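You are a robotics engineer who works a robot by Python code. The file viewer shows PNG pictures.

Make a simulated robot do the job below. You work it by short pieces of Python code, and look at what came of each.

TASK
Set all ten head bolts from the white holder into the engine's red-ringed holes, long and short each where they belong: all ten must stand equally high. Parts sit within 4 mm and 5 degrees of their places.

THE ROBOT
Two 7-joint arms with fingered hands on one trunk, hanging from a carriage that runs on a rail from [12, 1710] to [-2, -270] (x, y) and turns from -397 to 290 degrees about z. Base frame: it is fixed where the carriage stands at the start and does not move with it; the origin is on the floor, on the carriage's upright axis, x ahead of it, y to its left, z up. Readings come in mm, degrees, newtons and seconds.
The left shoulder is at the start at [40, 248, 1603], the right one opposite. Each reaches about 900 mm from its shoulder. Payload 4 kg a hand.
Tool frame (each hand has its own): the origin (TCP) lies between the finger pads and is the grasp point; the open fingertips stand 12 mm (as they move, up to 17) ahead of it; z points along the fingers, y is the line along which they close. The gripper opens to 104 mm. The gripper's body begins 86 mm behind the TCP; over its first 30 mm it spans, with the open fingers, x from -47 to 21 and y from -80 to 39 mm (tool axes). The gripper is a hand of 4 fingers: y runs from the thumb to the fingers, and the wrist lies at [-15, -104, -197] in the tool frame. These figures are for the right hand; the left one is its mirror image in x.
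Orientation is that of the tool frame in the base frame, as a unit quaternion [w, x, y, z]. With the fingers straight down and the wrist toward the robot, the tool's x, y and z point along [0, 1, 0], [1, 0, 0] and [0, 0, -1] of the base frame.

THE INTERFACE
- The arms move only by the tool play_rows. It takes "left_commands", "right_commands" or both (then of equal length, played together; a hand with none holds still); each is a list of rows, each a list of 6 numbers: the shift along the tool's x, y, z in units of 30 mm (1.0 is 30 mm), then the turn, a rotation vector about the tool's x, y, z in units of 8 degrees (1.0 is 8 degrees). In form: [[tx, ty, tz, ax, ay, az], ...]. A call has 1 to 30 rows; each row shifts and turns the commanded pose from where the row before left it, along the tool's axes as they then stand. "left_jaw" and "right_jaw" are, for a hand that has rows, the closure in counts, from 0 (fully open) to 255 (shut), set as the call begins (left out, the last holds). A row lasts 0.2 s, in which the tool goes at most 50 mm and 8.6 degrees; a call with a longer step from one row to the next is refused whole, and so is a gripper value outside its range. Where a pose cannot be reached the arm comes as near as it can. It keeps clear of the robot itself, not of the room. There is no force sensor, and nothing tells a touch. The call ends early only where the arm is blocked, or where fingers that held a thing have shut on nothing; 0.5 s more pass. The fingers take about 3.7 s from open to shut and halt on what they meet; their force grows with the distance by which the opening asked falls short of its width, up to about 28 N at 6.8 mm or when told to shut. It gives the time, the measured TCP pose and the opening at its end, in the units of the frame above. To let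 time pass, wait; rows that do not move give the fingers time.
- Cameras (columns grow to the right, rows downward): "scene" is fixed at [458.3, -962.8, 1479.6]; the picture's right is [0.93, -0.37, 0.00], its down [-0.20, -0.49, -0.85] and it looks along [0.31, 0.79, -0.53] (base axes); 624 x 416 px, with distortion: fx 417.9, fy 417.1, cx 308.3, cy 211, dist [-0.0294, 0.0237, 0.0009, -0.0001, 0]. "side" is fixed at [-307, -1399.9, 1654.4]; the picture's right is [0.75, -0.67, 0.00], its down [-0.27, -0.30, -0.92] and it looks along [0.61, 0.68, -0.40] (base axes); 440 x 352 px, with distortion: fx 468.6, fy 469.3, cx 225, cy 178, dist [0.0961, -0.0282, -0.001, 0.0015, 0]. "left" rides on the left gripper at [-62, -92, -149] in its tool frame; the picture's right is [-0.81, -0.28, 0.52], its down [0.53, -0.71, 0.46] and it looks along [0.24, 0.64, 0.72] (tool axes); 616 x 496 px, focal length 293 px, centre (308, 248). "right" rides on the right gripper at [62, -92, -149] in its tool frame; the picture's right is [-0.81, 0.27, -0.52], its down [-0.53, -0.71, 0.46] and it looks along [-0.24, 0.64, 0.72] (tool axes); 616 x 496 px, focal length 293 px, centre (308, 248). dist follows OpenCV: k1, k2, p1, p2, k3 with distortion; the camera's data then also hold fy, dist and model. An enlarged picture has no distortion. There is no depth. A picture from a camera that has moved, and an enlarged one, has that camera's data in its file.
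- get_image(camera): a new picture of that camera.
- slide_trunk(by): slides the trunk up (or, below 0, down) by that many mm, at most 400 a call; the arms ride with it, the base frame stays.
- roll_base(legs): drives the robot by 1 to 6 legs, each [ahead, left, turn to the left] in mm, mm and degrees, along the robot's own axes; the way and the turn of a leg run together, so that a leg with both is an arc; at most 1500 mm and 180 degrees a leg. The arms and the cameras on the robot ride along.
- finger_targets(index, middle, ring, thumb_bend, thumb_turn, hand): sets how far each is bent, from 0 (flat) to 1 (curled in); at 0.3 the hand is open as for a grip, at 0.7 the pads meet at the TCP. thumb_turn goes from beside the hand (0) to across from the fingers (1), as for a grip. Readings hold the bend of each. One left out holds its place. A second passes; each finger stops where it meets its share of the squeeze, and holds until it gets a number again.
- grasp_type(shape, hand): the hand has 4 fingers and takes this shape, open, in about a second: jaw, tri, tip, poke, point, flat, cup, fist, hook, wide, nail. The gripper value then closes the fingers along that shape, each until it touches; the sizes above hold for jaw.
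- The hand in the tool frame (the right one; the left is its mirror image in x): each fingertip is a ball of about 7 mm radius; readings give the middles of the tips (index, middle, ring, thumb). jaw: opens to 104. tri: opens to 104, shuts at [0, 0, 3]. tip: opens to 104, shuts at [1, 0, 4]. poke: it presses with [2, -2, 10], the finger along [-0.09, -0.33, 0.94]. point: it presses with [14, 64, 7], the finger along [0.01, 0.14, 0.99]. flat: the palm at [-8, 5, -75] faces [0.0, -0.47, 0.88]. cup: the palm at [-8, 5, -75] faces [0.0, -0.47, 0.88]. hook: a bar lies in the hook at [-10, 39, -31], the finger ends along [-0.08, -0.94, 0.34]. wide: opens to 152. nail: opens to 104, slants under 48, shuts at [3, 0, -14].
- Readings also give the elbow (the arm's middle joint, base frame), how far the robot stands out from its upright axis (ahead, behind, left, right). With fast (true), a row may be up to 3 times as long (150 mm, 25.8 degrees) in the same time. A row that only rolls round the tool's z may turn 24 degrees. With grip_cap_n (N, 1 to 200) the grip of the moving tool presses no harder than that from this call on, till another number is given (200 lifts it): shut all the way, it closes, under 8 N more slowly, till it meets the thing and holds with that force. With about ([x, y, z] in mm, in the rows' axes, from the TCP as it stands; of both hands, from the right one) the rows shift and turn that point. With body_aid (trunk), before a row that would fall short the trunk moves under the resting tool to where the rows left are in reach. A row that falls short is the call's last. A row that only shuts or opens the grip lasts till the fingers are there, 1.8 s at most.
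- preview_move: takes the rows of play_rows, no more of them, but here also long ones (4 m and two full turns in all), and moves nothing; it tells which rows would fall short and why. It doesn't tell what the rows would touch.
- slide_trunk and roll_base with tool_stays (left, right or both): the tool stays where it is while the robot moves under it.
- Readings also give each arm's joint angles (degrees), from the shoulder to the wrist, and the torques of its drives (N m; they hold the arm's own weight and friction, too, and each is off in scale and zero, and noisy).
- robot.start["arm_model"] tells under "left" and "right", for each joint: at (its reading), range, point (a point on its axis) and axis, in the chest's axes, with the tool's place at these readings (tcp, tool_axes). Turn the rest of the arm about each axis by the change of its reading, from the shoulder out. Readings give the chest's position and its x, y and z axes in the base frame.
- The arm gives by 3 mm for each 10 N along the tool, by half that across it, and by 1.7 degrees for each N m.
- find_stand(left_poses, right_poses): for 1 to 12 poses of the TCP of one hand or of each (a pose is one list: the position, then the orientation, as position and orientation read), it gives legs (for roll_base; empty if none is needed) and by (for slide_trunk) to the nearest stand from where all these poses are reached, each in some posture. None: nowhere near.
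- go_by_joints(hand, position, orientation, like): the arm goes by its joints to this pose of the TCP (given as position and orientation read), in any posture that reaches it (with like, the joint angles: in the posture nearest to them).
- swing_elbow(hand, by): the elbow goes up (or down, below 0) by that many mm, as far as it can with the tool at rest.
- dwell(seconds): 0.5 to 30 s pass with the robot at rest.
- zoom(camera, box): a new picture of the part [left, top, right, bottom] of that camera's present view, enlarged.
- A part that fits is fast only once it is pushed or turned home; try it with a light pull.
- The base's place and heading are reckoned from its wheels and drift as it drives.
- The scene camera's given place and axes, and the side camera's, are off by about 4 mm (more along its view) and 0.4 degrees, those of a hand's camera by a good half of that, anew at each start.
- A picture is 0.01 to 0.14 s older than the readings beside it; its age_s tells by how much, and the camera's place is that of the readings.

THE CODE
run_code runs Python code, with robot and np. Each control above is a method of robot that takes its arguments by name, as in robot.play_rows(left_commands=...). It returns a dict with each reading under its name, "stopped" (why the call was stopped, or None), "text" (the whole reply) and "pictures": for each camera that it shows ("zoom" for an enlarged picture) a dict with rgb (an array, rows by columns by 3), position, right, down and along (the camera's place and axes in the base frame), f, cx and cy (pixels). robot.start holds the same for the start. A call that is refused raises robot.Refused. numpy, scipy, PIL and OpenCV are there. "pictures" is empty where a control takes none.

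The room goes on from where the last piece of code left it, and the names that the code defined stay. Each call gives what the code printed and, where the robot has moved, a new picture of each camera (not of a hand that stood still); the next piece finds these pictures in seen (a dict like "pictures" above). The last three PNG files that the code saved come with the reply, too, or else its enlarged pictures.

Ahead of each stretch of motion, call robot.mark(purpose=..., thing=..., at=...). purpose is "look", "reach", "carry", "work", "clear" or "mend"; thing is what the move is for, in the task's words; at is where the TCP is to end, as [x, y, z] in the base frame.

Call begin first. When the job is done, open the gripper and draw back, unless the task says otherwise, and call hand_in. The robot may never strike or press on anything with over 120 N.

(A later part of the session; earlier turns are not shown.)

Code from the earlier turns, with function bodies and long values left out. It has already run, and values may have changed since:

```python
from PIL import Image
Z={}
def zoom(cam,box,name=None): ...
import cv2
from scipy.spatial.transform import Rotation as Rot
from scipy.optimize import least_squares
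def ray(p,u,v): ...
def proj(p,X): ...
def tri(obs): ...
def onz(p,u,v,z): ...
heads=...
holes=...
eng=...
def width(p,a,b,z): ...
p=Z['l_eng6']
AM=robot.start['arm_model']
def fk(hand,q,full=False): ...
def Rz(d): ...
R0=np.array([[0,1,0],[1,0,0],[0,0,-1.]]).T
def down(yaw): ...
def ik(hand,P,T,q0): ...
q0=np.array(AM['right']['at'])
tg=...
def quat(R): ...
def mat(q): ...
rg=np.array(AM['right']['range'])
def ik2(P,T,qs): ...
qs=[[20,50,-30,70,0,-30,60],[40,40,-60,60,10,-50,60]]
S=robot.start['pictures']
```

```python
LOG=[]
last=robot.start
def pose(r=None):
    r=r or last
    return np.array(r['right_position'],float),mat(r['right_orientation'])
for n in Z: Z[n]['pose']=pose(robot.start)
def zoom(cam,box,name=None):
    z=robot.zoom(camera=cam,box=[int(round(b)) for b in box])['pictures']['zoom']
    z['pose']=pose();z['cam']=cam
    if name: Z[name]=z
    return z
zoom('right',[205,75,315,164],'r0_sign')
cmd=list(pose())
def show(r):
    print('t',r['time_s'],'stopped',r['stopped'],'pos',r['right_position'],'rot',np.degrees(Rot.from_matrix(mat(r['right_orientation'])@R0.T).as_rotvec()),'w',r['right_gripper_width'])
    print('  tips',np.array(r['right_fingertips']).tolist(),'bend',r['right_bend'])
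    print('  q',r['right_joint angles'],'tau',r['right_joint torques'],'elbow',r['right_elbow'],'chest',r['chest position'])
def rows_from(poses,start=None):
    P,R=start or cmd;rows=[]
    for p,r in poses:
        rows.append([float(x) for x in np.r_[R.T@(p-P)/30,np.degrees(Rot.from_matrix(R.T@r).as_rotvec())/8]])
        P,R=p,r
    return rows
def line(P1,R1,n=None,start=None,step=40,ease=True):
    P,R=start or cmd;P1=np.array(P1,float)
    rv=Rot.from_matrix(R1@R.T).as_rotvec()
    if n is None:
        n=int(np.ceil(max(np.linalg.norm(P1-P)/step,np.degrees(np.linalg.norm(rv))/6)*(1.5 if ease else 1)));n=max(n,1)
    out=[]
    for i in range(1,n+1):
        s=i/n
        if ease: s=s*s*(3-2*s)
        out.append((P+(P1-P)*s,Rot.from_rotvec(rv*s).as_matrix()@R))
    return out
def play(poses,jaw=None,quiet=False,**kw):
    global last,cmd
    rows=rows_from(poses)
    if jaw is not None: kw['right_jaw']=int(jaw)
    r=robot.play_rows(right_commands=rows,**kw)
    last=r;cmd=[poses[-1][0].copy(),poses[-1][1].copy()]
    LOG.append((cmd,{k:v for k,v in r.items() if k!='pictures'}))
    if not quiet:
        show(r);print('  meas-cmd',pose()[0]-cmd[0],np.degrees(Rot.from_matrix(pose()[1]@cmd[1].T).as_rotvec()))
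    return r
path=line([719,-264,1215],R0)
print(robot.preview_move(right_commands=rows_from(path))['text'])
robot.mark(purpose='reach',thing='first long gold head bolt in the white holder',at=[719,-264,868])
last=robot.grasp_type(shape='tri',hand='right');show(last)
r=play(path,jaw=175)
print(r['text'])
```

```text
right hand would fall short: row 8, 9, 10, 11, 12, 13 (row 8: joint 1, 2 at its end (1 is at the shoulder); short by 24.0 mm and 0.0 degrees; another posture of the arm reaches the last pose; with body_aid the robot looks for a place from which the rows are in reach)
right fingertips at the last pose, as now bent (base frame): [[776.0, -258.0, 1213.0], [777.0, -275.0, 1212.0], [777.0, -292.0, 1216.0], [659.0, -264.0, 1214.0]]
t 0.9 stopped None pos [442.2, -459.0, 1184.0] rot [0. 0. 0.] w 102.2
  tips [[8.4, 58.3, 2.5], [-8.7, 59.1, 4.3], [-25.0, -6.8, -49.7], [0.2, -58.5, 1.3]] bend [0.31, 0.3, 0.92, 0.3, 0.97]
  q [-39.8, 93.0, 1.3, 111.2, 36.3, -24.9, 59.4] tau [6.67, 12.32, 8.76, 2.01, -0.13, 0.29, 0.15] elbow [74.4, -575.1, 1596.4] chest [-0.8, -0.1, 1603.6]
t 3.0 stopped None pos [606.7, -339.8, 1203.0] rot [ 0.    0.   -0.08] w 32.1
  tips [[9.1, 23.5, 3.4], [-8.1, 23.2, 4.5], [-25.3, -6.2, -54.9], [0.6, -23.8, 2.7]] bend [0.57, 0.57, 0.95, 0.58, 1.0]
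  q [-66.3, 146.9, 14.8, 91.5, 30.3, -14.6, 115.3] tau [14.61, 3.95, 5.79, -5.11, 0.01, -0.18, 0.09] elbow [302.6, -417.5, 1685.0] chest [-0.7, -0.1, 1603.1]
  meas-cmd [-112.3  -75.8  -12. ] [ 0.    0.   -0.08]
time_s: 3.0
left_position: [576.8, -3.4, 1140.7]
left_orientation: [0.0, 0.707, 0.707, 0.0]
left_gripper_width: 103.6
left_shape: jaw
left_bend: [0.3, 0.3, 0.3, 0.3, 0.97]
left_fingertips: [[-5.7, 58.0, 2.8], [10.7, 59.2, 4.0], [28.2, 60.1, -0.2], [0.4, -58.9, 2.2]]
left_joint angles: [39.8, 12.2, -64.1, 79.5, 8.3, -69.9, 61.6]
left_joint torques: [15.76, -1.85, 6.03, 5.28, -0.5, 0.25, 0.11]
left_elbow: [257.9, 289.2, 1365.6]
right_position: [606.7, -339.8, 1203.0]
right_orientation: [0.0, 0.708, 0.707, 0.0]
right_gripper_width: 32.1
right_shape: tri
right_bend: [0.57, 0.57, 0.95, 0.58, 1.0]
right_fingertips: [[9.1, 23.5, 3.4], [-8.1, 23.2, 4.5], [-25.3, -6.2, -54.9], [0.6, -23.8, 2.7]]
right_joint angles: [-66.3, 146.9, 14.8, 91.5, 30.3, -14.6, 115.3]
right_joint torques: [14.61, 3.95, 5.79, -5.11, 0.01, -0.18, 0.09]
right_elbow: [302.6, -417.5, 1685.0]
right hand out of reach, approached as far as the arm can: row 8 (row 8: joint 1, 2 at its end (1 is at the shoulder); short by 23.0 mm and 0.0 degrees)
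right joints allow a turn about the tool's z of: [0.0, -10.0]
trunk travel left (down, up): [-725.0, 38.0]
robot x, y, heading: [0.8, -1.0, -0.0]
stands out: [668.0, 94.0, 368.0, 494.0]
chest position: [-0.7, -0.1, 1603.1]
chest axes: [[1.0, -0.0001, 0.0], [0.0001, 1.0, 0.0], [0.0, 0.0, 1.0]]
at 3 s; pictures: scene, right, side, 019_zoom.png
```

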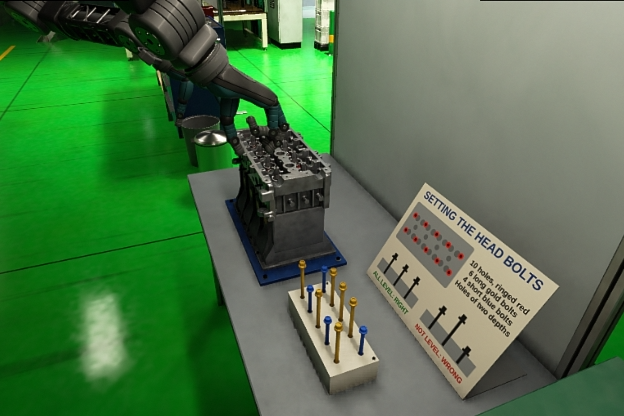

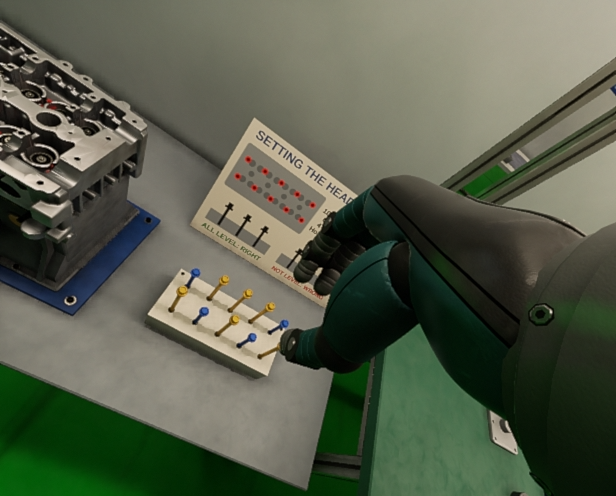

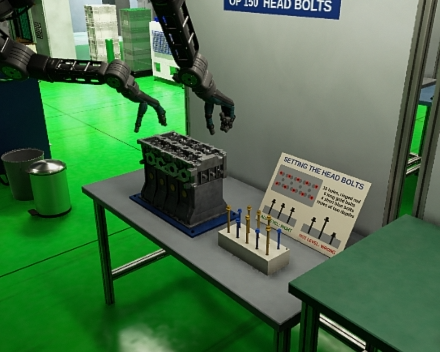

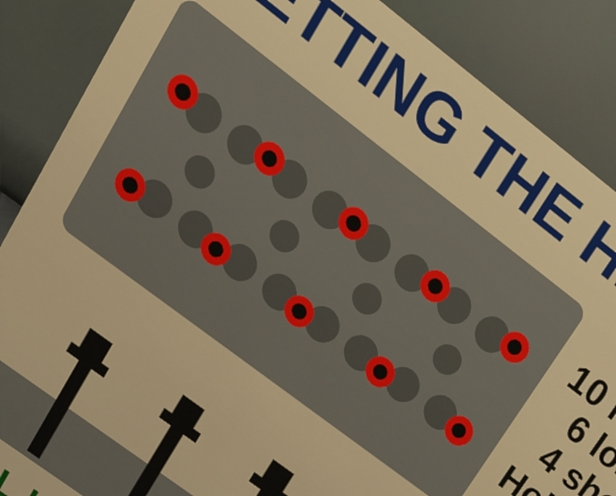

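```python
cmd=list(pose())
zoom('right',[220,145,330,234],'r1_sign')
zoom('right',[140,258,295,383],'r1_hold')
zoom('right',[0,70,160,199],'r1_eng')
SH=np.array([40,-248.3,0])
def swivel(q):
    _,_,pts=fk('right',q,True);E=pts[3];W=pts[5]
    n=(W-SH)/np.linalg.norm(W-SH);d=np.array([0,0,-1.]);d=d-n*(d@n);d/=np.linalg.norm(d);s=np.cross(n,d)*-1
    e=E-SH
    return np.degrees(np.arctan2(e@s,e@d))
def iks(P,T,sw,q0_):
    def f(q):
        p,t=fk('right',q)
        return np.r_[p-P,Rot.from_matrix(t@T.T).as_rotvec()*300,(swivel(q)-sw)*2]
    r=least_squares(f,np.array(q0_,float));return r.x,np.linalg.norm(r.fun)
print(swivel(last['right_joint angles']))
for sw in (0,20,40,60):
    print(sw,iks(np.array([719,-264,1215-1603.]),R0,sw,[30,30,-30,60,0,-40,40]))
for head,dz in [(50,0),(45,-280),(50,-280)]:
  print(head,dz)
  for t in ([(719,-264,1215)] if dz==0 else [(719,-264,866),(719,-465,866),(775,-465,834),(719,-264,1000),(742,-53,1160),(742,-53,1030),(826,270,1030),(742,270,1170)]):
    s=''
    for sw in (10,35,60):
        q,e=iks(Rz(-head)@(np.array(t)-[0,0,1603+dz]),Rz(-head)@R0,sw,[10,45,0,70,30,-50,40])
        s+=f' | {sw}: {q.round(0)} {e:.0f}'
    print(t,s)
```

```text
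151.02771365677663
0 (array([ 38.3 ,   1.9 ,   2.41,  63.93,   2.02, -65.32,  -3.3 ]), np.float64(1.2253158415289656e-12))
20 (array([ 39.46,  12.78, -14.5 ,  63.93,  14.5 , -63.86,   7.82]), np.float64(6.078324605792107e-13))
40 (array([ 44.06,  22.82, -32.68,  63.93,  26.71, -60.28,  18.57]), np.float64(9.384631412669796e-11))
60 (array([ 52.42,  30.85, -53.23,  63.93,  38.52, -54.8 ,  28.7 ]), np.float64(2.208260678739397e-10))
50 0
(719, -264, 1215)  | 10: [ -4.  14.  66. 104.  18. -78. -11.] 0 | 35: [-23.  24.  57. 104.  29. -71.   7.] 0 | 60: [-42.  35.  52. 104.  38. -60.  24.] 0
45 -280
(719, -264, 866)  | 10: [ -2.  12.  57.  95.  16. -67. -11.] 0 | 35: [-18.  24.  46.  95.  25. -61.   7.] 0 | 60: [-33.  38.  37.  95.  33. -52.  26.] 0
(719, -465, 866)  | 10: [ -4.  28.  78.  70.  30. -66. -37.] 0 | 35: [-20.  33.  66.  70.  45. -58. -24.] 0 | 60: [-36.  40.  56.  70.  60. -47. -14.] 0
(775, -465, 834)  | 10: [  2.  39.  72.  48.  32. -55. -40.] 0 | 35: [-10.  43.  58.  48.  49. -49. -30.] 0 | 60: [-22.  50.  43.  48.  67. -41. -23.] 0
(719, -264, 1000)  | 10: [  0.  19.  58. 108.  17. -87.  -7.] 0 | 35: [-19.  31.  53. 108.  30. -79.  11.] 0 | 60: [-39.  44.  52. 108.  42. -68.  27.] 0
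(742, -53, 1160)  | 10: [  28.   28.   25.  109.    2. -110.   14.] 0 | 35: [  18.   47.   17.  109.   24. -105.   34.] 0 | 60: [  8.  68.  12. 109.  43. -94.  51.] 0
(742, -53, 1030)  | 10: [ 13.  19.  28. 107.   0. -92.  16.] 0 | 35: [  4.  38.  19. 107.  17. -90.  35.] 0 | 60: [ -4.  58.  11. 107.  31. -82.  53.] 0
(826, 270, 1030)  | 10: [ 63.  10.  -6.  35. -15. -71.  43.] 0 | 35: [ 66.  17. -31.  35.   7. -71.  51.] 0 | 60: [ 71.  23. -56.  35.  28. -69.  58.] 0
(742, 270, 1170)  | 10: [ 59.   8.  -7.  69. -15. -99.  38.] 0 | 35: [  63.   22.  -29.   69.    8. -100.   52.] 0 | 60: [ 74.  33. -54.  69.  31. -96.  65.] 0
50 -280
(719, -264, 866)  | 10: [ -4.  11.  65.  96.  17. -68. -14.] 0 | 35: [-22.  21.  54.  96.  27. -61.   4.] 0 | 60: [-38.  33.  45.  96.  34. -52.  23.] 0
(719, -465, 866)  | 10: [ -7.  28.  87.  69.  32. -67. -39.] 0 | 35: [-24.  30.  74.  69.  47. -58. -27.] 0 | 60: [-40.  36.  63.  69.  62. -47. -18.] 0
(775, -465, 834)  | 10: [ -3.  39.  81.  47.  33. -56. -42.] 0 | 35: [-16.  42.  67.  47.  50. -49. -33.] 0 | 60: [-29.  47.  53.  47.  69. -41. -26.] 0
(719, -264, 1000)  | 10: [ -3.  18.  67. 109.  18. -88.  -9.] 0 | 35: [-23.  28.  61. 109.  32. -79.   9.] 0 | 60: [-45.  38.  60. 109.  43. -67.  25.] 0
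(742, -53, 1160)  | 10: [  22.   30.   33.  112.    4. -111.   13.] 0 | 35: [   8.   48.   30.  112.   25. -106.   34.] 0 | 60: [-13.  67.  35. 112.  44. -95.  50.] 0
(742, -53, 1030)  | 10: [  9.  19.  36. 110.   2. -93.  14.] 0 | 35: [ -4.  37.  29. 110.  18. -90.  34.] 0 | 60: [-18.  56.  27. 110.  32. -82.  52.] 0
(826, 270, 1030)  | 10: [ 55.  15.  -2.  48. -14. -76.  41.] 0 | 35: [ 58.  25. -25.  48.   7. -77.  51.] 0 | 60: [ 66.  33. -52.  48.  27. -74.  61.] 0
(742, 270, 1170)  | 10: [  55.   13.   -3.   76.  -15. -102.   37.] 0 | 35: [  59.   28.  -24.   76.    9. -103.   52.] 0 | 60: [ 70.  41. -50.  76.  31. -98.  66.] 0
at 3 s; pictures: 024_zoom.png, 025_zoom.png, 026_zoom.png
```

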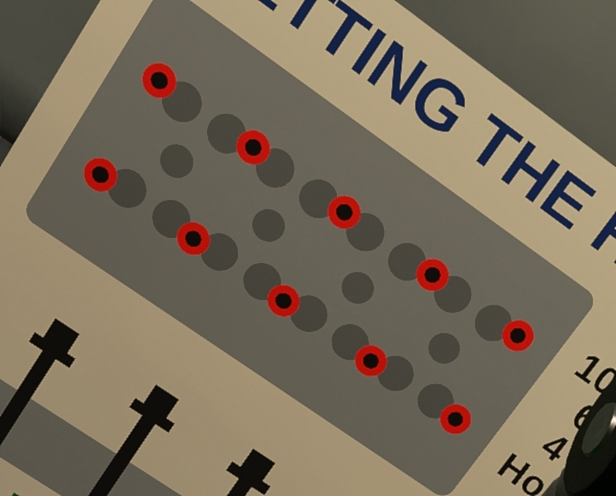

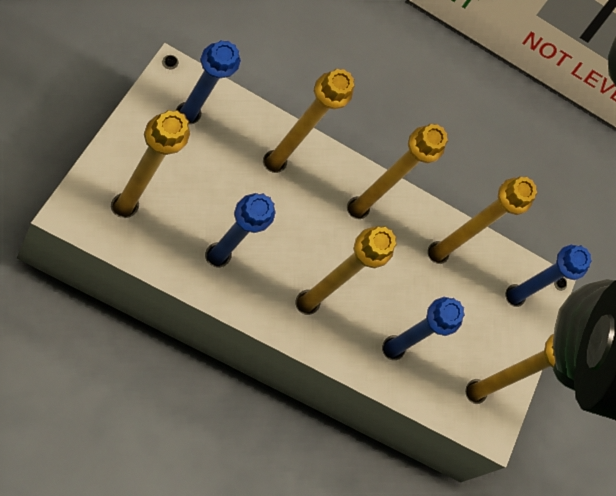

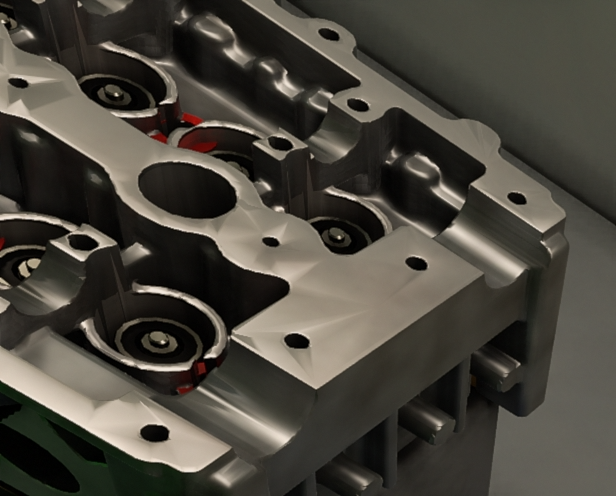

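```python
robot.mark(purpose='reach',thing='first long gold head bolt in the white holder',at=[719,-264,868])
last=robot.go_by_joints(hand='right',position=[719,-264,1215],orientation=quat(R0),like=[43,20,-28,64,24,-61,16]);show(last)
cmd=[np.array([719,-264,1215.]),R0.copy()]
zoom('right',[215,195,345,300],'r2_sign')
zoom('right',[0,150,200,311],'r2_eng')
Z['r2_full']=robot.get_image(camera='right')['pictures']['right']
```

```text
t 8.2 stopped None pos [719.1, -264.4, 1214.9] rot [-0.16  0.   -0.24] w 32.3
  tips [[9.1, 23.5, 3.4], [-8.8, 24.6, 4.4], [-25.3, -6.2, -54.9], [0.6, -23.8, 2.7]] bend [0.57, 0.57, 0.95, 0.58, 1.0]
  q [42.5, 20.2, -27.6, 64.0, 23.1, -61.6, 16.1] tau [15.5, 3.3, 5.59, 11.15, 0.0, 0.51, 0.21] elbow [268.9, -347.7, 1394.4] chest [-0.8, -0.1, 1603.2]
at 8 s; pictures: scene, right, side, 028_zoom.png, 029_zoom.png
```

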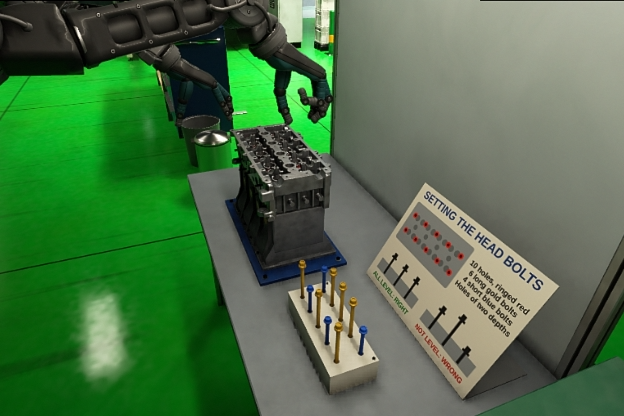

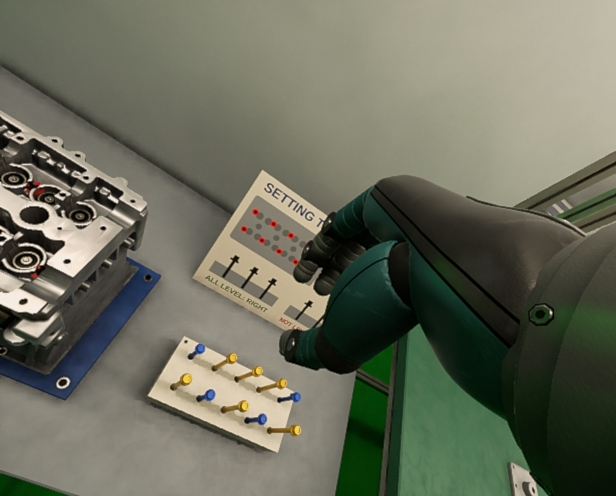

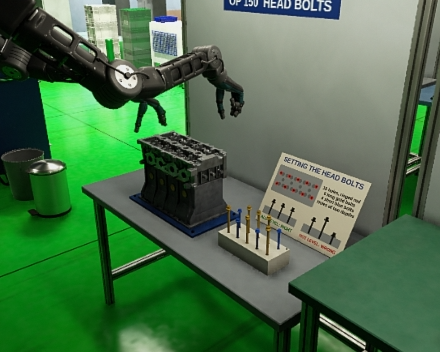

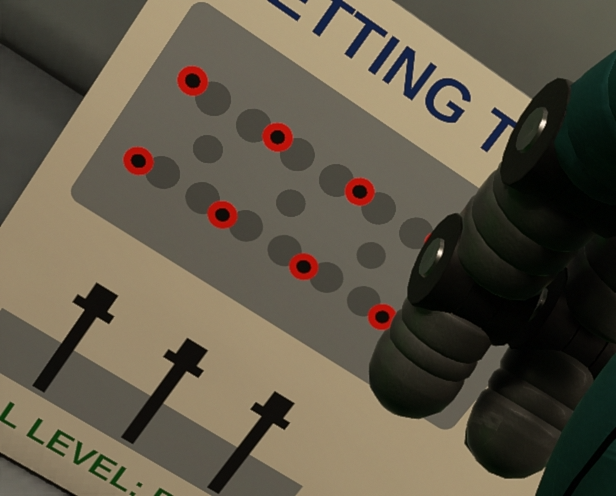

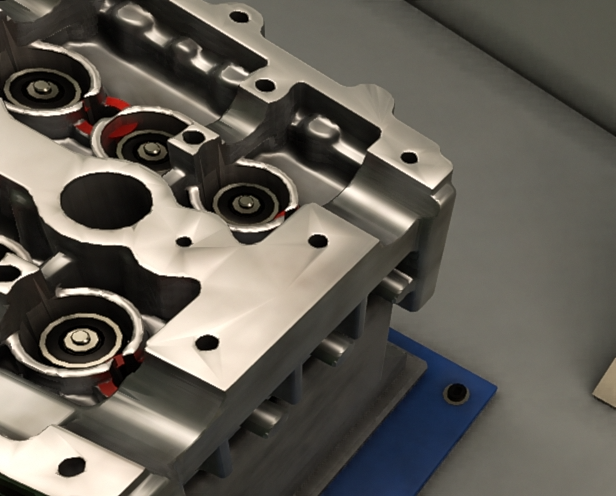

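```python
zoom('right',[140,330,310,467],'r2_hold')
last=robot.roll_base(legs=[[0,0,50]],tool_stays='right');show(last)
print(last['robot x, y, heading'],last['left_position'])
zoom('right',[140,330,310,467],'r3_hold')
```

```text
t 15.7 stopped None pos [721.2, -262.1, 1214.2] rot [0.08 0.08 0.32] w 32.3
  tips [[9.1, 23.5, 3.4], [-8.8, 24.6, 4.4], [-25.3, -6.2, -54.9], [0.6, -23.8, 2.7]] bend [0.57, 0.57, 0.95, 0.58, 1.0]
  q [-44.5, 37.0, 51.9, 103.6, 39.6, -58.3, 25.9] tau [-1.12, 12.77, 9.49, 7.27, -0.07, 0.48, 0.13] elbow [281.5, -387.6, 1415.1] chest [-0.8, -0.1, 1603.5]
[-0.6, 1.1, 50.1] [373.3, 439.8, 1139.8]
at 16 s; pictures: scene, left, side, 032_zoom.png, 034_zoom.png
```

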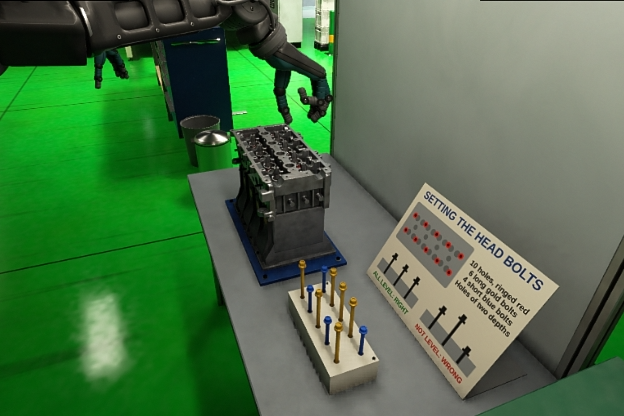

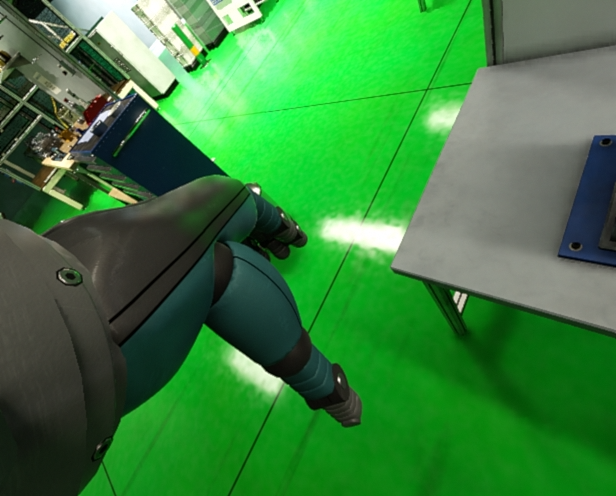

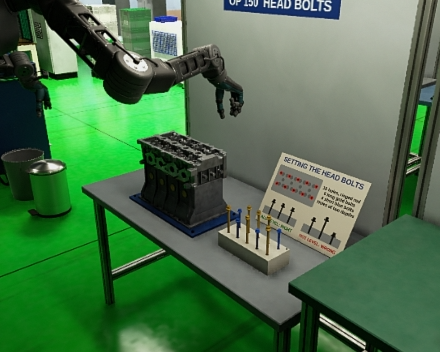

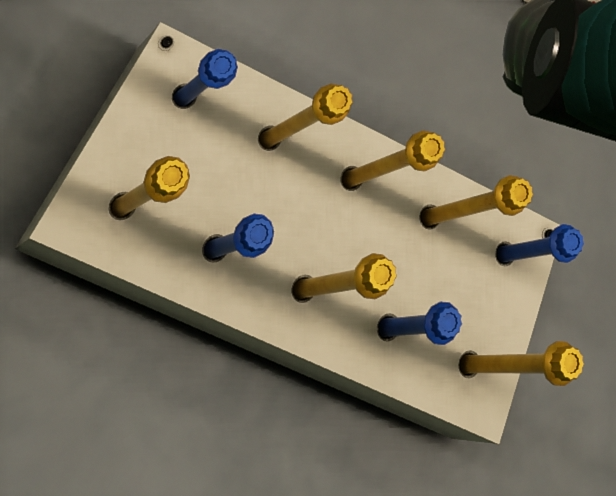

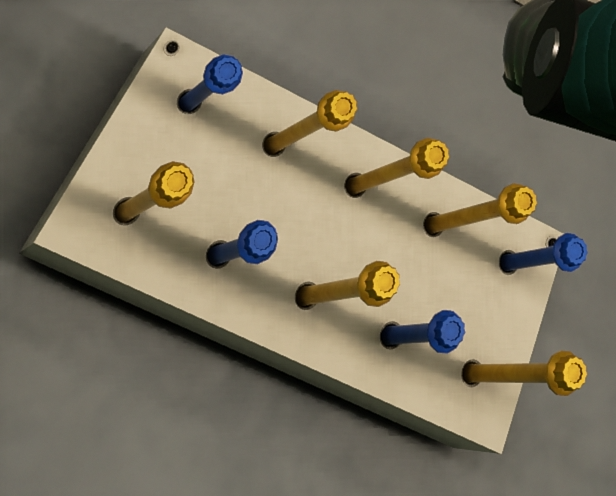

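```python
zoom('right',[215,195,345,300],'r3_sign')
zoom('right',[0,150,200,311],'r3_eng')
last=robot.slide_trunk(by=-280);show(last)
print(last['trunk travel left (down, up)'],last['left_position'])
cmd=list(pose())
f=robot.get_image(camera='right')['pictures']['right']
c=proj(f,[747,-300,850]);print(c)
zoom('right',[c[0]-110,c[1]-70,c[0]+110,c[1]+107],'r4_hold')
c=proj(S['scene'],[720,-264,905])
zoom('scene',[c[0]-52,c[1]-35,c[0]+52,c[1]+35],'s4')
c=proj(S['side'],[720,-264,905])
zoom('side',[c[0]-37,c[1]-29,c[0]+37,c[1]+30],'d4')
```

```text
t 19.7 stopped None pos [719.8, -262.3, 935.9] rot [0.08 0.08 0.32] w 32.3
  tips [[9.1, 23.5, 3.4], [-8.8, 24.6, 4.4], [-25.3, -6.2, -54.9], [0.6, -23.8, 2.7]] bend [0.57, 0.57, 0.95, 0.58, 1.0]
  q [-44.5, 37.0, 51.9, 103.6, 39.6, -58.4, 25.8] tau [-0.32, 12.04, 8.92, 7.14, -0.19, 0.5, 0.14] elbow [277.6, -387.2, 1135.9] chest [0.4, 0.9, 1323.4]
[-445.0, 318.0] [372.7, 439.0, 860.6]
[299.56 329.13]
at 20 s; pictures: scene, right, left, side, 040_zoom.png, 041_zoom.png, 042_zoom.png
```

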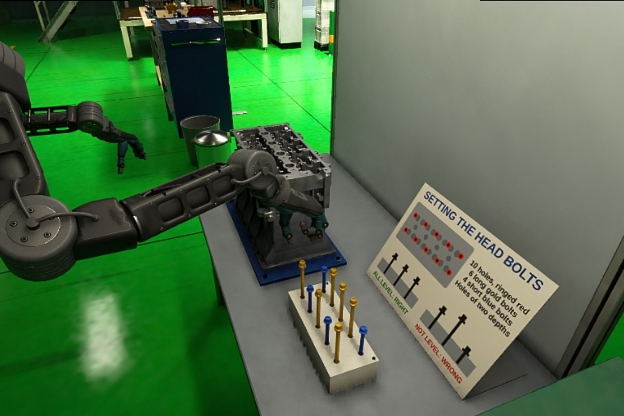

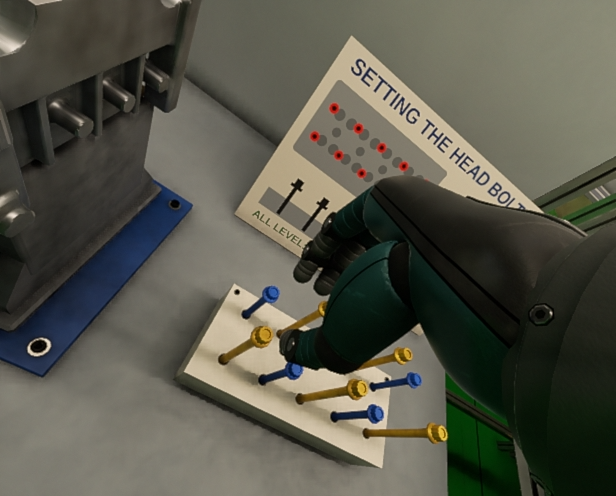

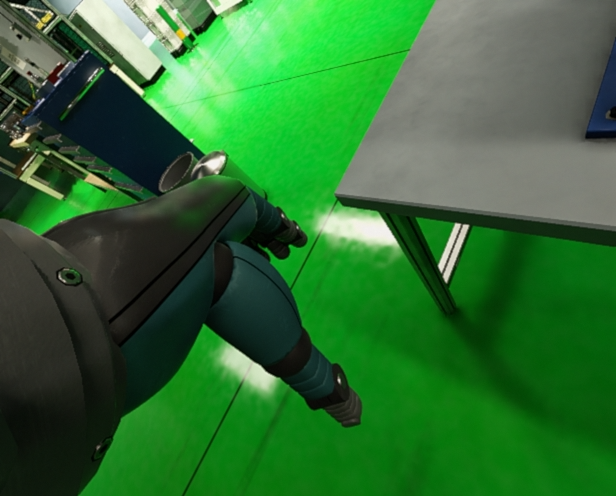

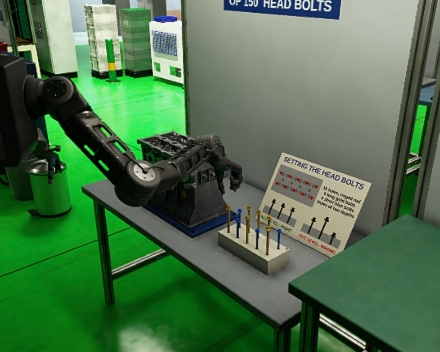

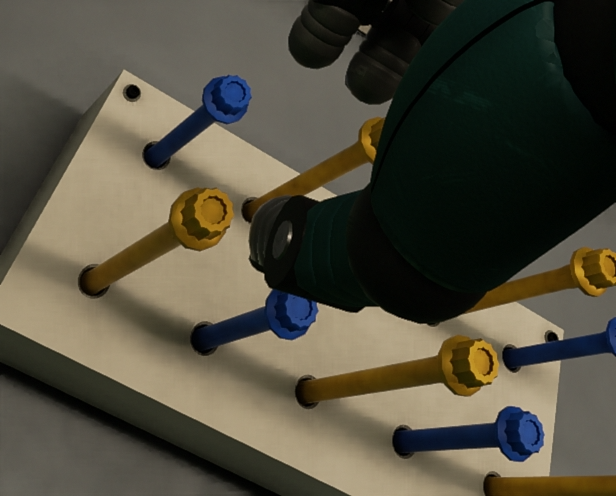

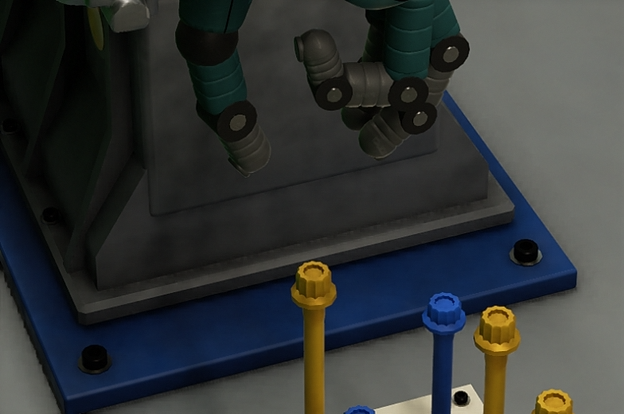

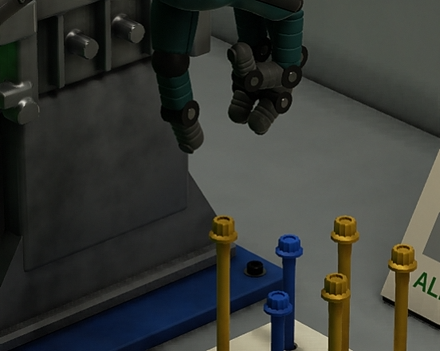

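```python
for n in ['r0_sign','r1_sign','r2_sign','r3_sign','r4_hold']:
    p=Z[n];P,R=p['pose']
    C=np.array([p['right'],p['down'],p['along']]).T
    print(n,R.T@(p['position']-P),np.degrees(Rot.from_matrix(R.T@C).as_rotvec()),p['f'],p['cx'],p['cy'])
zoom('scene',[385,200,505,290],'s_sign')
zoom('side',[265,155,345,219],'d_sign')
zoom('right',[295,90,425,195],'r4_sign')
zoom('right',[232,280,335,363],'r4_bolt')
zoom('right',[235,250,385,371],'r4_tips')
```

```text
r0_sign [  62.5  -93.5 -150.3] [-33.54  48.14 142.46] 1630.7 575.5 964.1
r1_sign [  62.17  -92.49 -150.3 ] [-33.26  48.35 142.34] 1630.7 491.9 574.0
r2_sign [  61.68  -92.86 -150.08] [-33.45  48.24 142.54] 1382.2 440.3 250.4
r3_sign [  61.34  -93.97 -149.58] [-33.52  48.34 142.59] 1382.2 440.3 250.4
r4_hold [  61.43  -92.16 -147.88] [-33.41  48.45 142.43] 819.3 330.4 -30.6
at 20 s; pictures: 046_zoom.png, 047_zoom.png, 048_zoom.png
```

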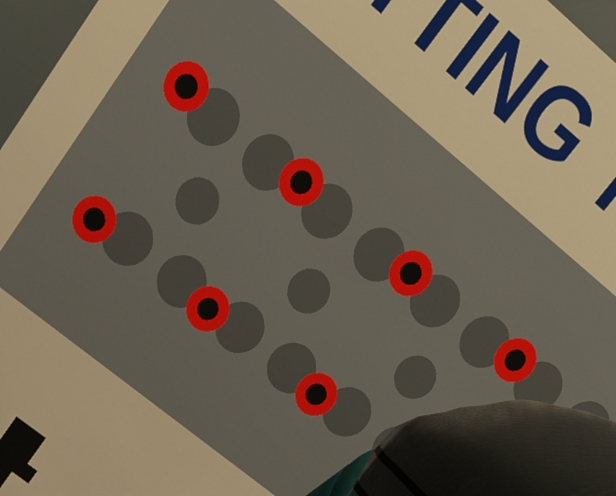

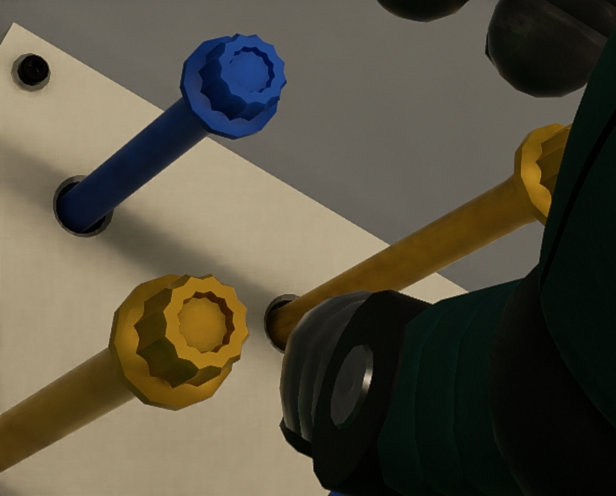

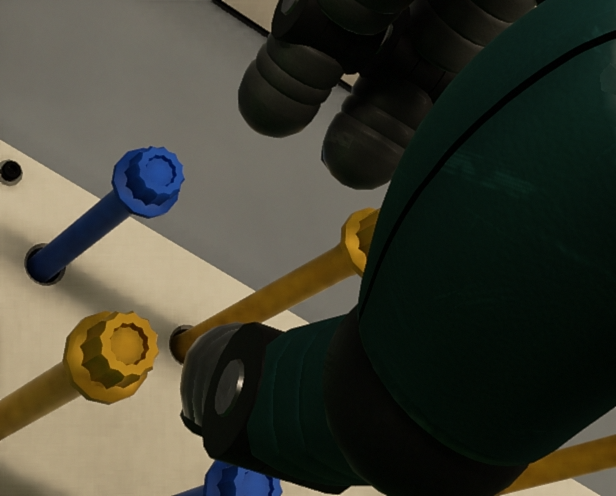

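```python
from scipy import ndimage as ndi
def camof(n): return {'r':'right','l':'left','s':'scene','d':'side'}[n[0]]
def red_dots(p):
    im=p['rgb'].astype(float);R_,G_,B_=im[...,0],im[...,1],im[...,2]
    m=(R_>70)&(R_>1.9*G_)&(R_>1.9*B_)
    f=ndi.binary_fill_holes(m);lab,n=ndi.label(f);out=[]
    for i in range(1,n+1):
        a=lab==i
        hole=a&~m
        if a.sum()>60 and 0.12<hole.sum()/a.sum()<0.4:
            c=np.array(ndi.center_of_mass(a))[::-1];c2=np.array(ndi.center_of_mass(hole))[::-1]
            if np.linalg.norm(c-c2)<0.8: out.append(c)
    return out
def dark(p,uv,rad,frac=0.5):
    g=p['rgb'].astype(float).mean(2);u,v=int(round(uv[0])),int(round(uv[1]));rad=int(rad)
    if u<3 or v<3 or u>g.shape[1]-4 or v>g.shape[0]-4: return None
    x0,y0=max(u-rad,0),max(v-rad,0);w=g[y0:v+rad+1,x0:u+rad+1]
    lo=np.percentile(w,3);hi=np.median(w);m=w<lo+frac*(hi-lo)
    lab,n=ndi.label(m);best=None
    for i in range(1,n+1):
        a=ndi.binary_fill_holes(lab==i)
        if a.sum()<8 or a[0].any() or a[-1].any() or a[:,0].any() or a[:,-1].any(): continue
        c=np.array(ndi.center_of_mass(a))[::-1]+[x0,y0];d=np.linalg.norm(c-uv)
        if best is None or d<best[0]: best=(d,c)
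    return None if best is None else best[1]
OBS={}
# sign dots
a=tri([(Z['r0_sign'],182,92),(Z['r4_sign'],186,86),(Z['l_sign'],77,247)])[0]
b=tri([(Z['r0_sign'],435,286),(Z['r4_sign'],515,360),(Z['l_sign'],224,140)])[0]
c=tri([(Z['r0_sign'],130,185),(Z['r4_sign'],94,219),(Z['l_sign'],103,294)])[0]
PTS={f'sg{j}{i}':a+(b-a)*i/3+(c-a)*j for i in range(5) for j in range(2)}
def add_sign(n):
    for d in red_dots(Z[n]):
        ks=[k for k in PTS if k.startswith('sg')]
        e=[np.linalg.norm(proj(Z[n],PTS[k])-d) for k in ks]
        if min(e)<35: OBS[(n,ks[int(np.argmin(e))])]=(d,0.4)
for n in ['r0_sign','r1_sign','r2_sign','r3_sign','r4_sign','s_sign','d_sign','l_sign']: add_sign(n)
for k,v in heads.items():
    for n,uv in v.items(): OBS[(n,k)]=(np.array(uv,float),1.2)
man={'r1_hold':dict(N0=(171,126),N1=(258,209),N2=(381,242),N3=(449,312),F0=(223,54),F1=(339,82),F2=(433,137),F3=(523,190),F4=(578,258),c1=(31,222),c2=(506,467),c0=(165,42)),
'r2_hold':dict(N0=(173,176),N1=(258,234),N2=(382,274),N3=(447,323),N4=(570,363),F0=(222,65),F1=(338,100),F2=(431,148),F3=(519,193),F4=(571,242),c1=(28,238),c2=(499,443),c0=(161,21)),
'r3_hold':dict(N0=(177,182),N1=(262,240),N2=(385,282),N3=(451,331),N4=(574,373),F0=(227,71),F1=(343,107),F2=(435,156),F3=(523,202),F4=(574,251),c1=(33,243),c2=(502,453),c0=(166,27)),
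'r4_hold':dict(N2=(484,361),N3=(526,433),c0=(123,69),c3=(564,330)),
'r4_bolt':dict(N0=(205,322),F0=(251,70),c0=(13,22))}
for n,v in man.items():
    for k,uv in v.items(): OBS[(n,k)]=(np.array(uv,float),1.2)
for k in ('c1','c2','c3'):
    for n,uv in holes[k].items(): OBS[(n,k)]=(np.array(uv,float),1.2)
OBS[('l_hold','c0')]=(np.array([243,326.]),1.2)
for k,uv in dict(c1=(66,151),c2=(273,272),c3=(364,223)).items(): OBS[('d_hold',k)]=(np.array(uv,float),1.2)
eng['h1'].update(r1_eng=(154,433),r2_eng=(72,466),s_eng6=(248,389))
eng['h2'].update(r1_eng=(297,341),r2_eng=(207,343),s_eng6=(369,368))
eng['h3'].update(r1_eng=(416,263),r2_eng=(318,241),s_eng6=(489,347))
eng['h4'].update(r1_eng=(517,198),r2_eng=(409,157),s_eng6=(605,327))
eng['sm'].update(r1_eng=(271,241),r2_eng=(184,241),s_eng6=(408,326))
for k,v in eng.items():
    if k=='plug1': continue
    for n,uv in v.items():
        d=dark(Z[n],np.array(uv,float),18)
        if d is not None and np.linalg.norm(d-uv)<3: OBS[(n,k)]=(d,0.6)
    X=tri([(Z[n],*uv) for n,uv in v.items() if n[0]=='r'])[0]
    d=dark(Z['r3_eng'],proj(Z['r3_eng'],X),24)
    if d is not None: OBS[('r3_eng',k)]=(d,0.6)
def Cm(p):
    C=np.array([p['right'],p['down'],p['along']],float).T;U,_,V=np.linalg.svd(C);return U@V
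PRE=set(n for n in Z if not n.startswith(('r3','r4')))
CAL={c:np.zeros(6) for c in ('right','left','scene','side')};CAL['base']=np.zeros(3)
def poseid(p): return tuple(np.round(p['position'],1))
def corr(p,cam,cal=None,pre=False,dp=None):
    cal=cal or CAL;C=Cm(p);x=cal[cam]
    pos=p['position']+C@x[:3];C=C@Rot.from_rotvec(np.radians(x[3:])).as_matrix()
    if dp is not None:
        pos=pos+dp[:3];C=Rot.from_rotvec(np.radians(dp[3:])).as_matrix()@C
    if pre:
        B=Rz(cal['base'][2]);pos=B@pos+np.r_[cal['base'][:2],0];C=B@C
    q=dict(p);q.update(position=pos,right=C[:,0],down=C[:,1],along=C[:,2],cx=p['cx']-0.5,cy=p['cy']-0.5);return q
def cz(n):
    cam=camof(n);return corr(Z[n],cam,pre=(n in PRE or cam!='right'),dp=DP.get(poseid(Z[n])) if cam=='right' else None)
DP={}
TOOLOBS=[]
def BA(sp=0.25,sr=0.04,verbose=True):
    global DP
    ks=sorted({k for n,k in OBS});ks=[k for k in ks if len({poseid(Z[n]) for n,kk in OBS if kk==k})>1]
    ns=sorted({n for n,k in OBS if k in ks});ids=sorted({poseid(Z[n]) for n in ns if camof(n)=='right'})
    X0=np.array([tri([(cz(n),*OBS[(n,kk)][0]) for n,kk in OBS if kk==k])[0] if k not in PTS else PTS[k] for k in ks])
    cams=['right','left','scene','side'];ki={k:i for i,k in enumerate(ks)}
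    by={n:([ki[k] for nn,k in OBS if nn==n and k in ki],np.array([OBS[(nn,k)][0] for nn,k in OBS if nn==n and k in ki]),np.array([OBS[(nn,k)][1] for nn,k in OBS if nn==n and k in ki])) for n in ns}
    def un(x):
        cal={c:x[6*i:6*i+6] for i,c in enumerate(cams)};cal['base']=x[24:27]
        dp={k:x[27+6*i:33+6*i] for i,k in enumerate(ids)}
        return cal,dp,x[27+6*len(ids):].reshape(-1,3)
    def f(x,rep=False):
        cal,dp,X=un(x);r=[]
        for n in ns:
            cam=camof(n);q=corr(Z[n],cam,cal,n in PRE or cam!='right',dp.get(poseid(Z[n])))
            i,uv,s=by[n];e=(np.atleast_2d(proj(q,X[i]))-uv);r.append((e/s[:,None]).ravel())
            if rep: print(n,len(i),'rms %.2f max %.1f'%(np.sqrt((e**2).mean()),np.abs(e).max()),ks[i[int(np.abs(e).max(1).argmax())]])
        for c in cams: r.append(cal[c]/(np.array([1.3,1.3,2,.15,.15,.15]) if c in('right','left') else np.array([2.5,2.5,4,.3,.3,.3])))
        r.append(cal['base']/[1,1,.3])
        for k in ids: r.append(dp[k]/np.array([sp]*3+[sr]*3))
        for fn in TOOLOBS: r.append(fn(cal,dp))
        return np.concatenate(r)
    x0=np.r_[np.concatenate([CAL[c] for c in cams]),CAL['base'],np.concatenate([DP.get(k,np.zeros(6)) for k in ids]),X0.ravel()]
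    s=least_squares(f,x0,loss='soft_l1',f_scale=2,x_scale='jac',max_nfev=25)
    cal,dp,X=un(s.x);CAL.update({k:v.copy() for k,v in cal.items()});DP=dp
    for k,x in zip(ks,X): PTS[k]=x.copy()
    sd=np.sqrt(np.diag(np.linalg.pinv(s.jac.T@s.jac)))
    if verbose:
        f(s.x,True)
        for k in dp: print(k,dp[k])
    for i,c in enumerate(cams): print(c,CAL[c],'sd',sd[6*i:6*i+6])
    print('base',CAL['base'],sd[24:27],'cost',s.cost,len(s.fun))
BA()
for k in PTS:
    if not k.startswith('sg'): print(k,PTS[k])
```

```text
d_hold 13 rms 0.63 max 1.3 F3
d_sign 10 rms 0.06 max 0.1 sg13
l_eng 5 rms 0.13 max 0.3 h1
l_hold 9 rms 0.48 max 1.3 F3
l_sign 10 rms 0.09 max 0.2 sg10
r0_sign 10 rms 0.09 max 0.2 sg00
r1_eng 5 rms 0.10 max 0.2 sm
r1_hold 12 rms 0.64 max 1.2 N1
r1_sign 10 rms 0.08 max 0.2 sg11
r2_eng 5 rms 0.13 max 0.2 h1
r2_hold 13 rms 0.48 max 1.2 c1
r2_sign 6 rms 0.08 max 0.2 sg00
r3_eng 5 rms 0.12 max 0.2 h1
r3_hold 13 rms 0.43 max 1.0 F3
r3_sign 6 rms 0.05 max 0.1 sg11
r4_bolt 3 rms 0.38 max 0.7 F0
r4_hold 4 rms 0.90 max 1.6 N2
r4_sign 7 rms 0.06 max 0.1 sg03
r_eng 5 rms 0.13 max 0.3 h2
r_hold 13 rms 0.80 max 2.3 c3
s_eng 5 rms 0.21 max 0.4 h1
s_eng6 5 rms 0.17 max 0.3 h2
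s_hold 13 rms 0.69 max 1.5 N2
s_sign 10 rms 0.05 max 0.1 sg03
(np.float64(348.7), np.float64(-396.5), np.float64(1334.3)) [-0.16  0.07  0.01  0.03 -0.01  0.03]
(np.float64(514.3), np.float64(-277.5), np.float64(1353.3)) [ 0.15 -0.63 -0.17 -0.1   0.1  -0.17]
(np.float64(626.5), np.float64(-201.9), np.float64(1364.8)) [ 0.1   0.42 -0.3   0.17  0.03  0.06]
(np.float64(627.1), np.float64(-201.5), np.float64(1364.0)) [ 0.1   0.12  0.22  0.   -0.07  0.04]
(np.float64(627.5), np.float64(-201.6), np.float64(1084.0)) [-0.17 -0.09  0.19 -0.03 -0.04 -0.04]
right [-0.64 -0.61  1.72  0.17 -0.09  0.08] sd [1.   0.93 1.33 0.06 0.07 0.07]
left [ 0.35 -0.91 -1.42 -0.05 -0.1  -0.14] sd [0.98 0.99 1.39 0.08 0.08 0.08]
scene [-1.13 -0.79 -0.94 -0.31  0.11 -0.17] sd [1.57 1.57 1.43 0.09 0.09 0.07]
side [-2.28  1.47 -1.74 -0.08  0.04  0.16] sd [2.19 2.09 2.53 0.07 0.08 0.1 ]
base [ 1.16 -0.41 -0.08] [0.39 0.67 0.05] cost 59.6644458497823 451
F0 [ 777.75 -266.24  834.19]
F1 [ 777.55 -316.31  865.68]
F2 [ 776.9  -366.31  866.1 ]
F3 [ 776.86 -416.29  865.21]
F4 [ 776.31 -466.04  832.99]
N0 [ 721.9  -266.01  866.41]
N1 [ 721.35 -315.85  833.7 ]
N2 [ 720.97 -365.92  866.34]
N3 [ 720.62 -415.48  832.66]
N4 [ 720.45 -466.24  865.56]
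c0 [ 806.21 -236.5   755.15]
c1 [ 695.21 -235.42  756.69]
c2 [ 693.34 -495.84  756.53]
c3 [ 803.38 -496.97  756.57]
h1 [700.51 -73.76 988.36]
h2 [753.61 -74.15 988.28]
h3 [807.81 -74.53 988.16]
h4 [861.91 -74.96 988.15]
sm [782.03 -43.36 988.27]
at 20 s; pictures: none, as the robot has not moved
```

```python
BA(sp=0.4,sr=0.12,verbose=False)
for k in DP: print(DP[k])
for k in PTS:
    if not k.startswith('sg'): print(k,PTS[k])
# nominal camera in tool
ns=['r0_sign','r1_sign','r2_sign','r3_sign','r4_hold']
CT_p=np.mean([Z[n]['pose'][1].T@(Z[n]['position']-Z[n]['pose'][0]) for n in ns],0)
CT_R=Rot.from_matrix([Z[n]['pose'][1].T@Cm(Z[n]) for n in ns]).mean().as_matrix()
print(CT_p,CT_R.T*100)
def toolfrom(p,dp=None):
    C=Cm(p);pos=p['position']
    if dp is not None: pos=pos+dp[:3];C=Rot.from_rotvec(np.radians(dp[3:])).as_matrix()@C
    R=C@CT_R.T;return pos-R@CT_p,R
P,R=toolfrom(Z['r4_tips'],DP[poseid(Z['r4_tips'])]);print(P,np.degrees(Rot.from_matrix(R@R0.T).as_rotvec()))
def overlay(q,items,fn,gain=1.0,scale=1):
    im=np.clip(255*(q['rgb']/255.)**(1/gain),0,255).astype(np.uint8).copy()
    im=cv2.resize(im,None,fx=scale,fy=scale,interpolation=cv2.INTER_CUBIC)
    for X,rad,col in items:
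        uv=(proj(q,X)+0.5)*scale-0.5;r=rad*q['f']/((X-q['position'])@q['along'])*scale
        cv2.circle(im,(int(uv[0]*16),int(uv[1]*16)),int(r*16),col,1,cv2.LINE_AA,4)
    Image.fromarray(im).save(fn)
T=[P+R@np.array(t) for t in last['right_fingertips']]
for n in ('r4_tips','s4','d4'):
    overlay(cz(n),[(t,7,(255,0,0)) for t in T]+[(PTS['N0'],1,(255,0,255))],n+'.png',1.8,2)
```

```text
right [-0.57 -0.56  1.64  0.12 -0.05  0.06] sd [1.   0.93 1.34 0.08 0.09 0.09]
left [ 0.48 -0.94 -1.46 -0.03 -0.07 -0.15] sd [1.   1.01 1.41 0.08 0.08 0.09]
scene [-1.16 -0.86 -0.3  -0.31  0.1  -0.18] sd [1.59 1.6  1.57 0.09 0.09 0.08]
side [-2.33  1.27 -0.61 -0.08  0.04  0.13] sd [2.22 2.1  2.71 0.07 0.08 0.11]
base [ 1.31 -0.46 -0.09] [0.54 0.83 0.08] cost 36.73419321058202 451
[-0.21 -0.03 -0.02  0.07 -0.04  0.07]
[ 0.32 -0.39 -0.03 -0.1   0.11 -0.14]
[ 0.14  0.4  -0.32  0.19  0.04  0.08]
[ 0.13  0.1   0.15  0.01 -0.08  0.05]
[-0.33 -0.03  0.16 -0.07 -0.09 -0.05]
F0 [ 777.47 -266.72  834.61]
F1 [ 777.26 -316.76  866.18]
F2 [ 776.59 -366.72  866.62]
F3 [ 776.53 -416.67  865.76]
F4 [ 775.95 -466.38  833.64]
N0 [ 721.69 -266.43  866.7 ]
N1 [ 721.11 -316.31  834.22]
N2 [ 720.72 -366.33  866.79]
N3 [ 720.32 -415.86  833.24]
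N4 [ 720.15 -466.57  866.12]
c0 [ 805.88 -237.11  755.73]
c1 [ 694.98 -235.98  757.28]
c2 [ 693.02 -496.18  757.31]
c3 [ 802.91 -497.33  757.4 ]
h1 [700.41 -74.32 988.62]
h2 [753.44 -74.74 988.56]
h3 [807.57 -75.15 988.47]
h4 [861.58 -75.63 988.48]
sm [781.82 -44.01 988.57]
[  61.83  -93.   -149.63] [[-81.02  27.45 -51.79]
 [-53.29 -71.3   45.57]
 [-24.42  64.52  72.4 ]]
[ 720.78 -262.84  934.66] [ 0.04 -0.11  0.31]
at 20 s; pictures: r4_tips.png, s4.png, d4.png
```

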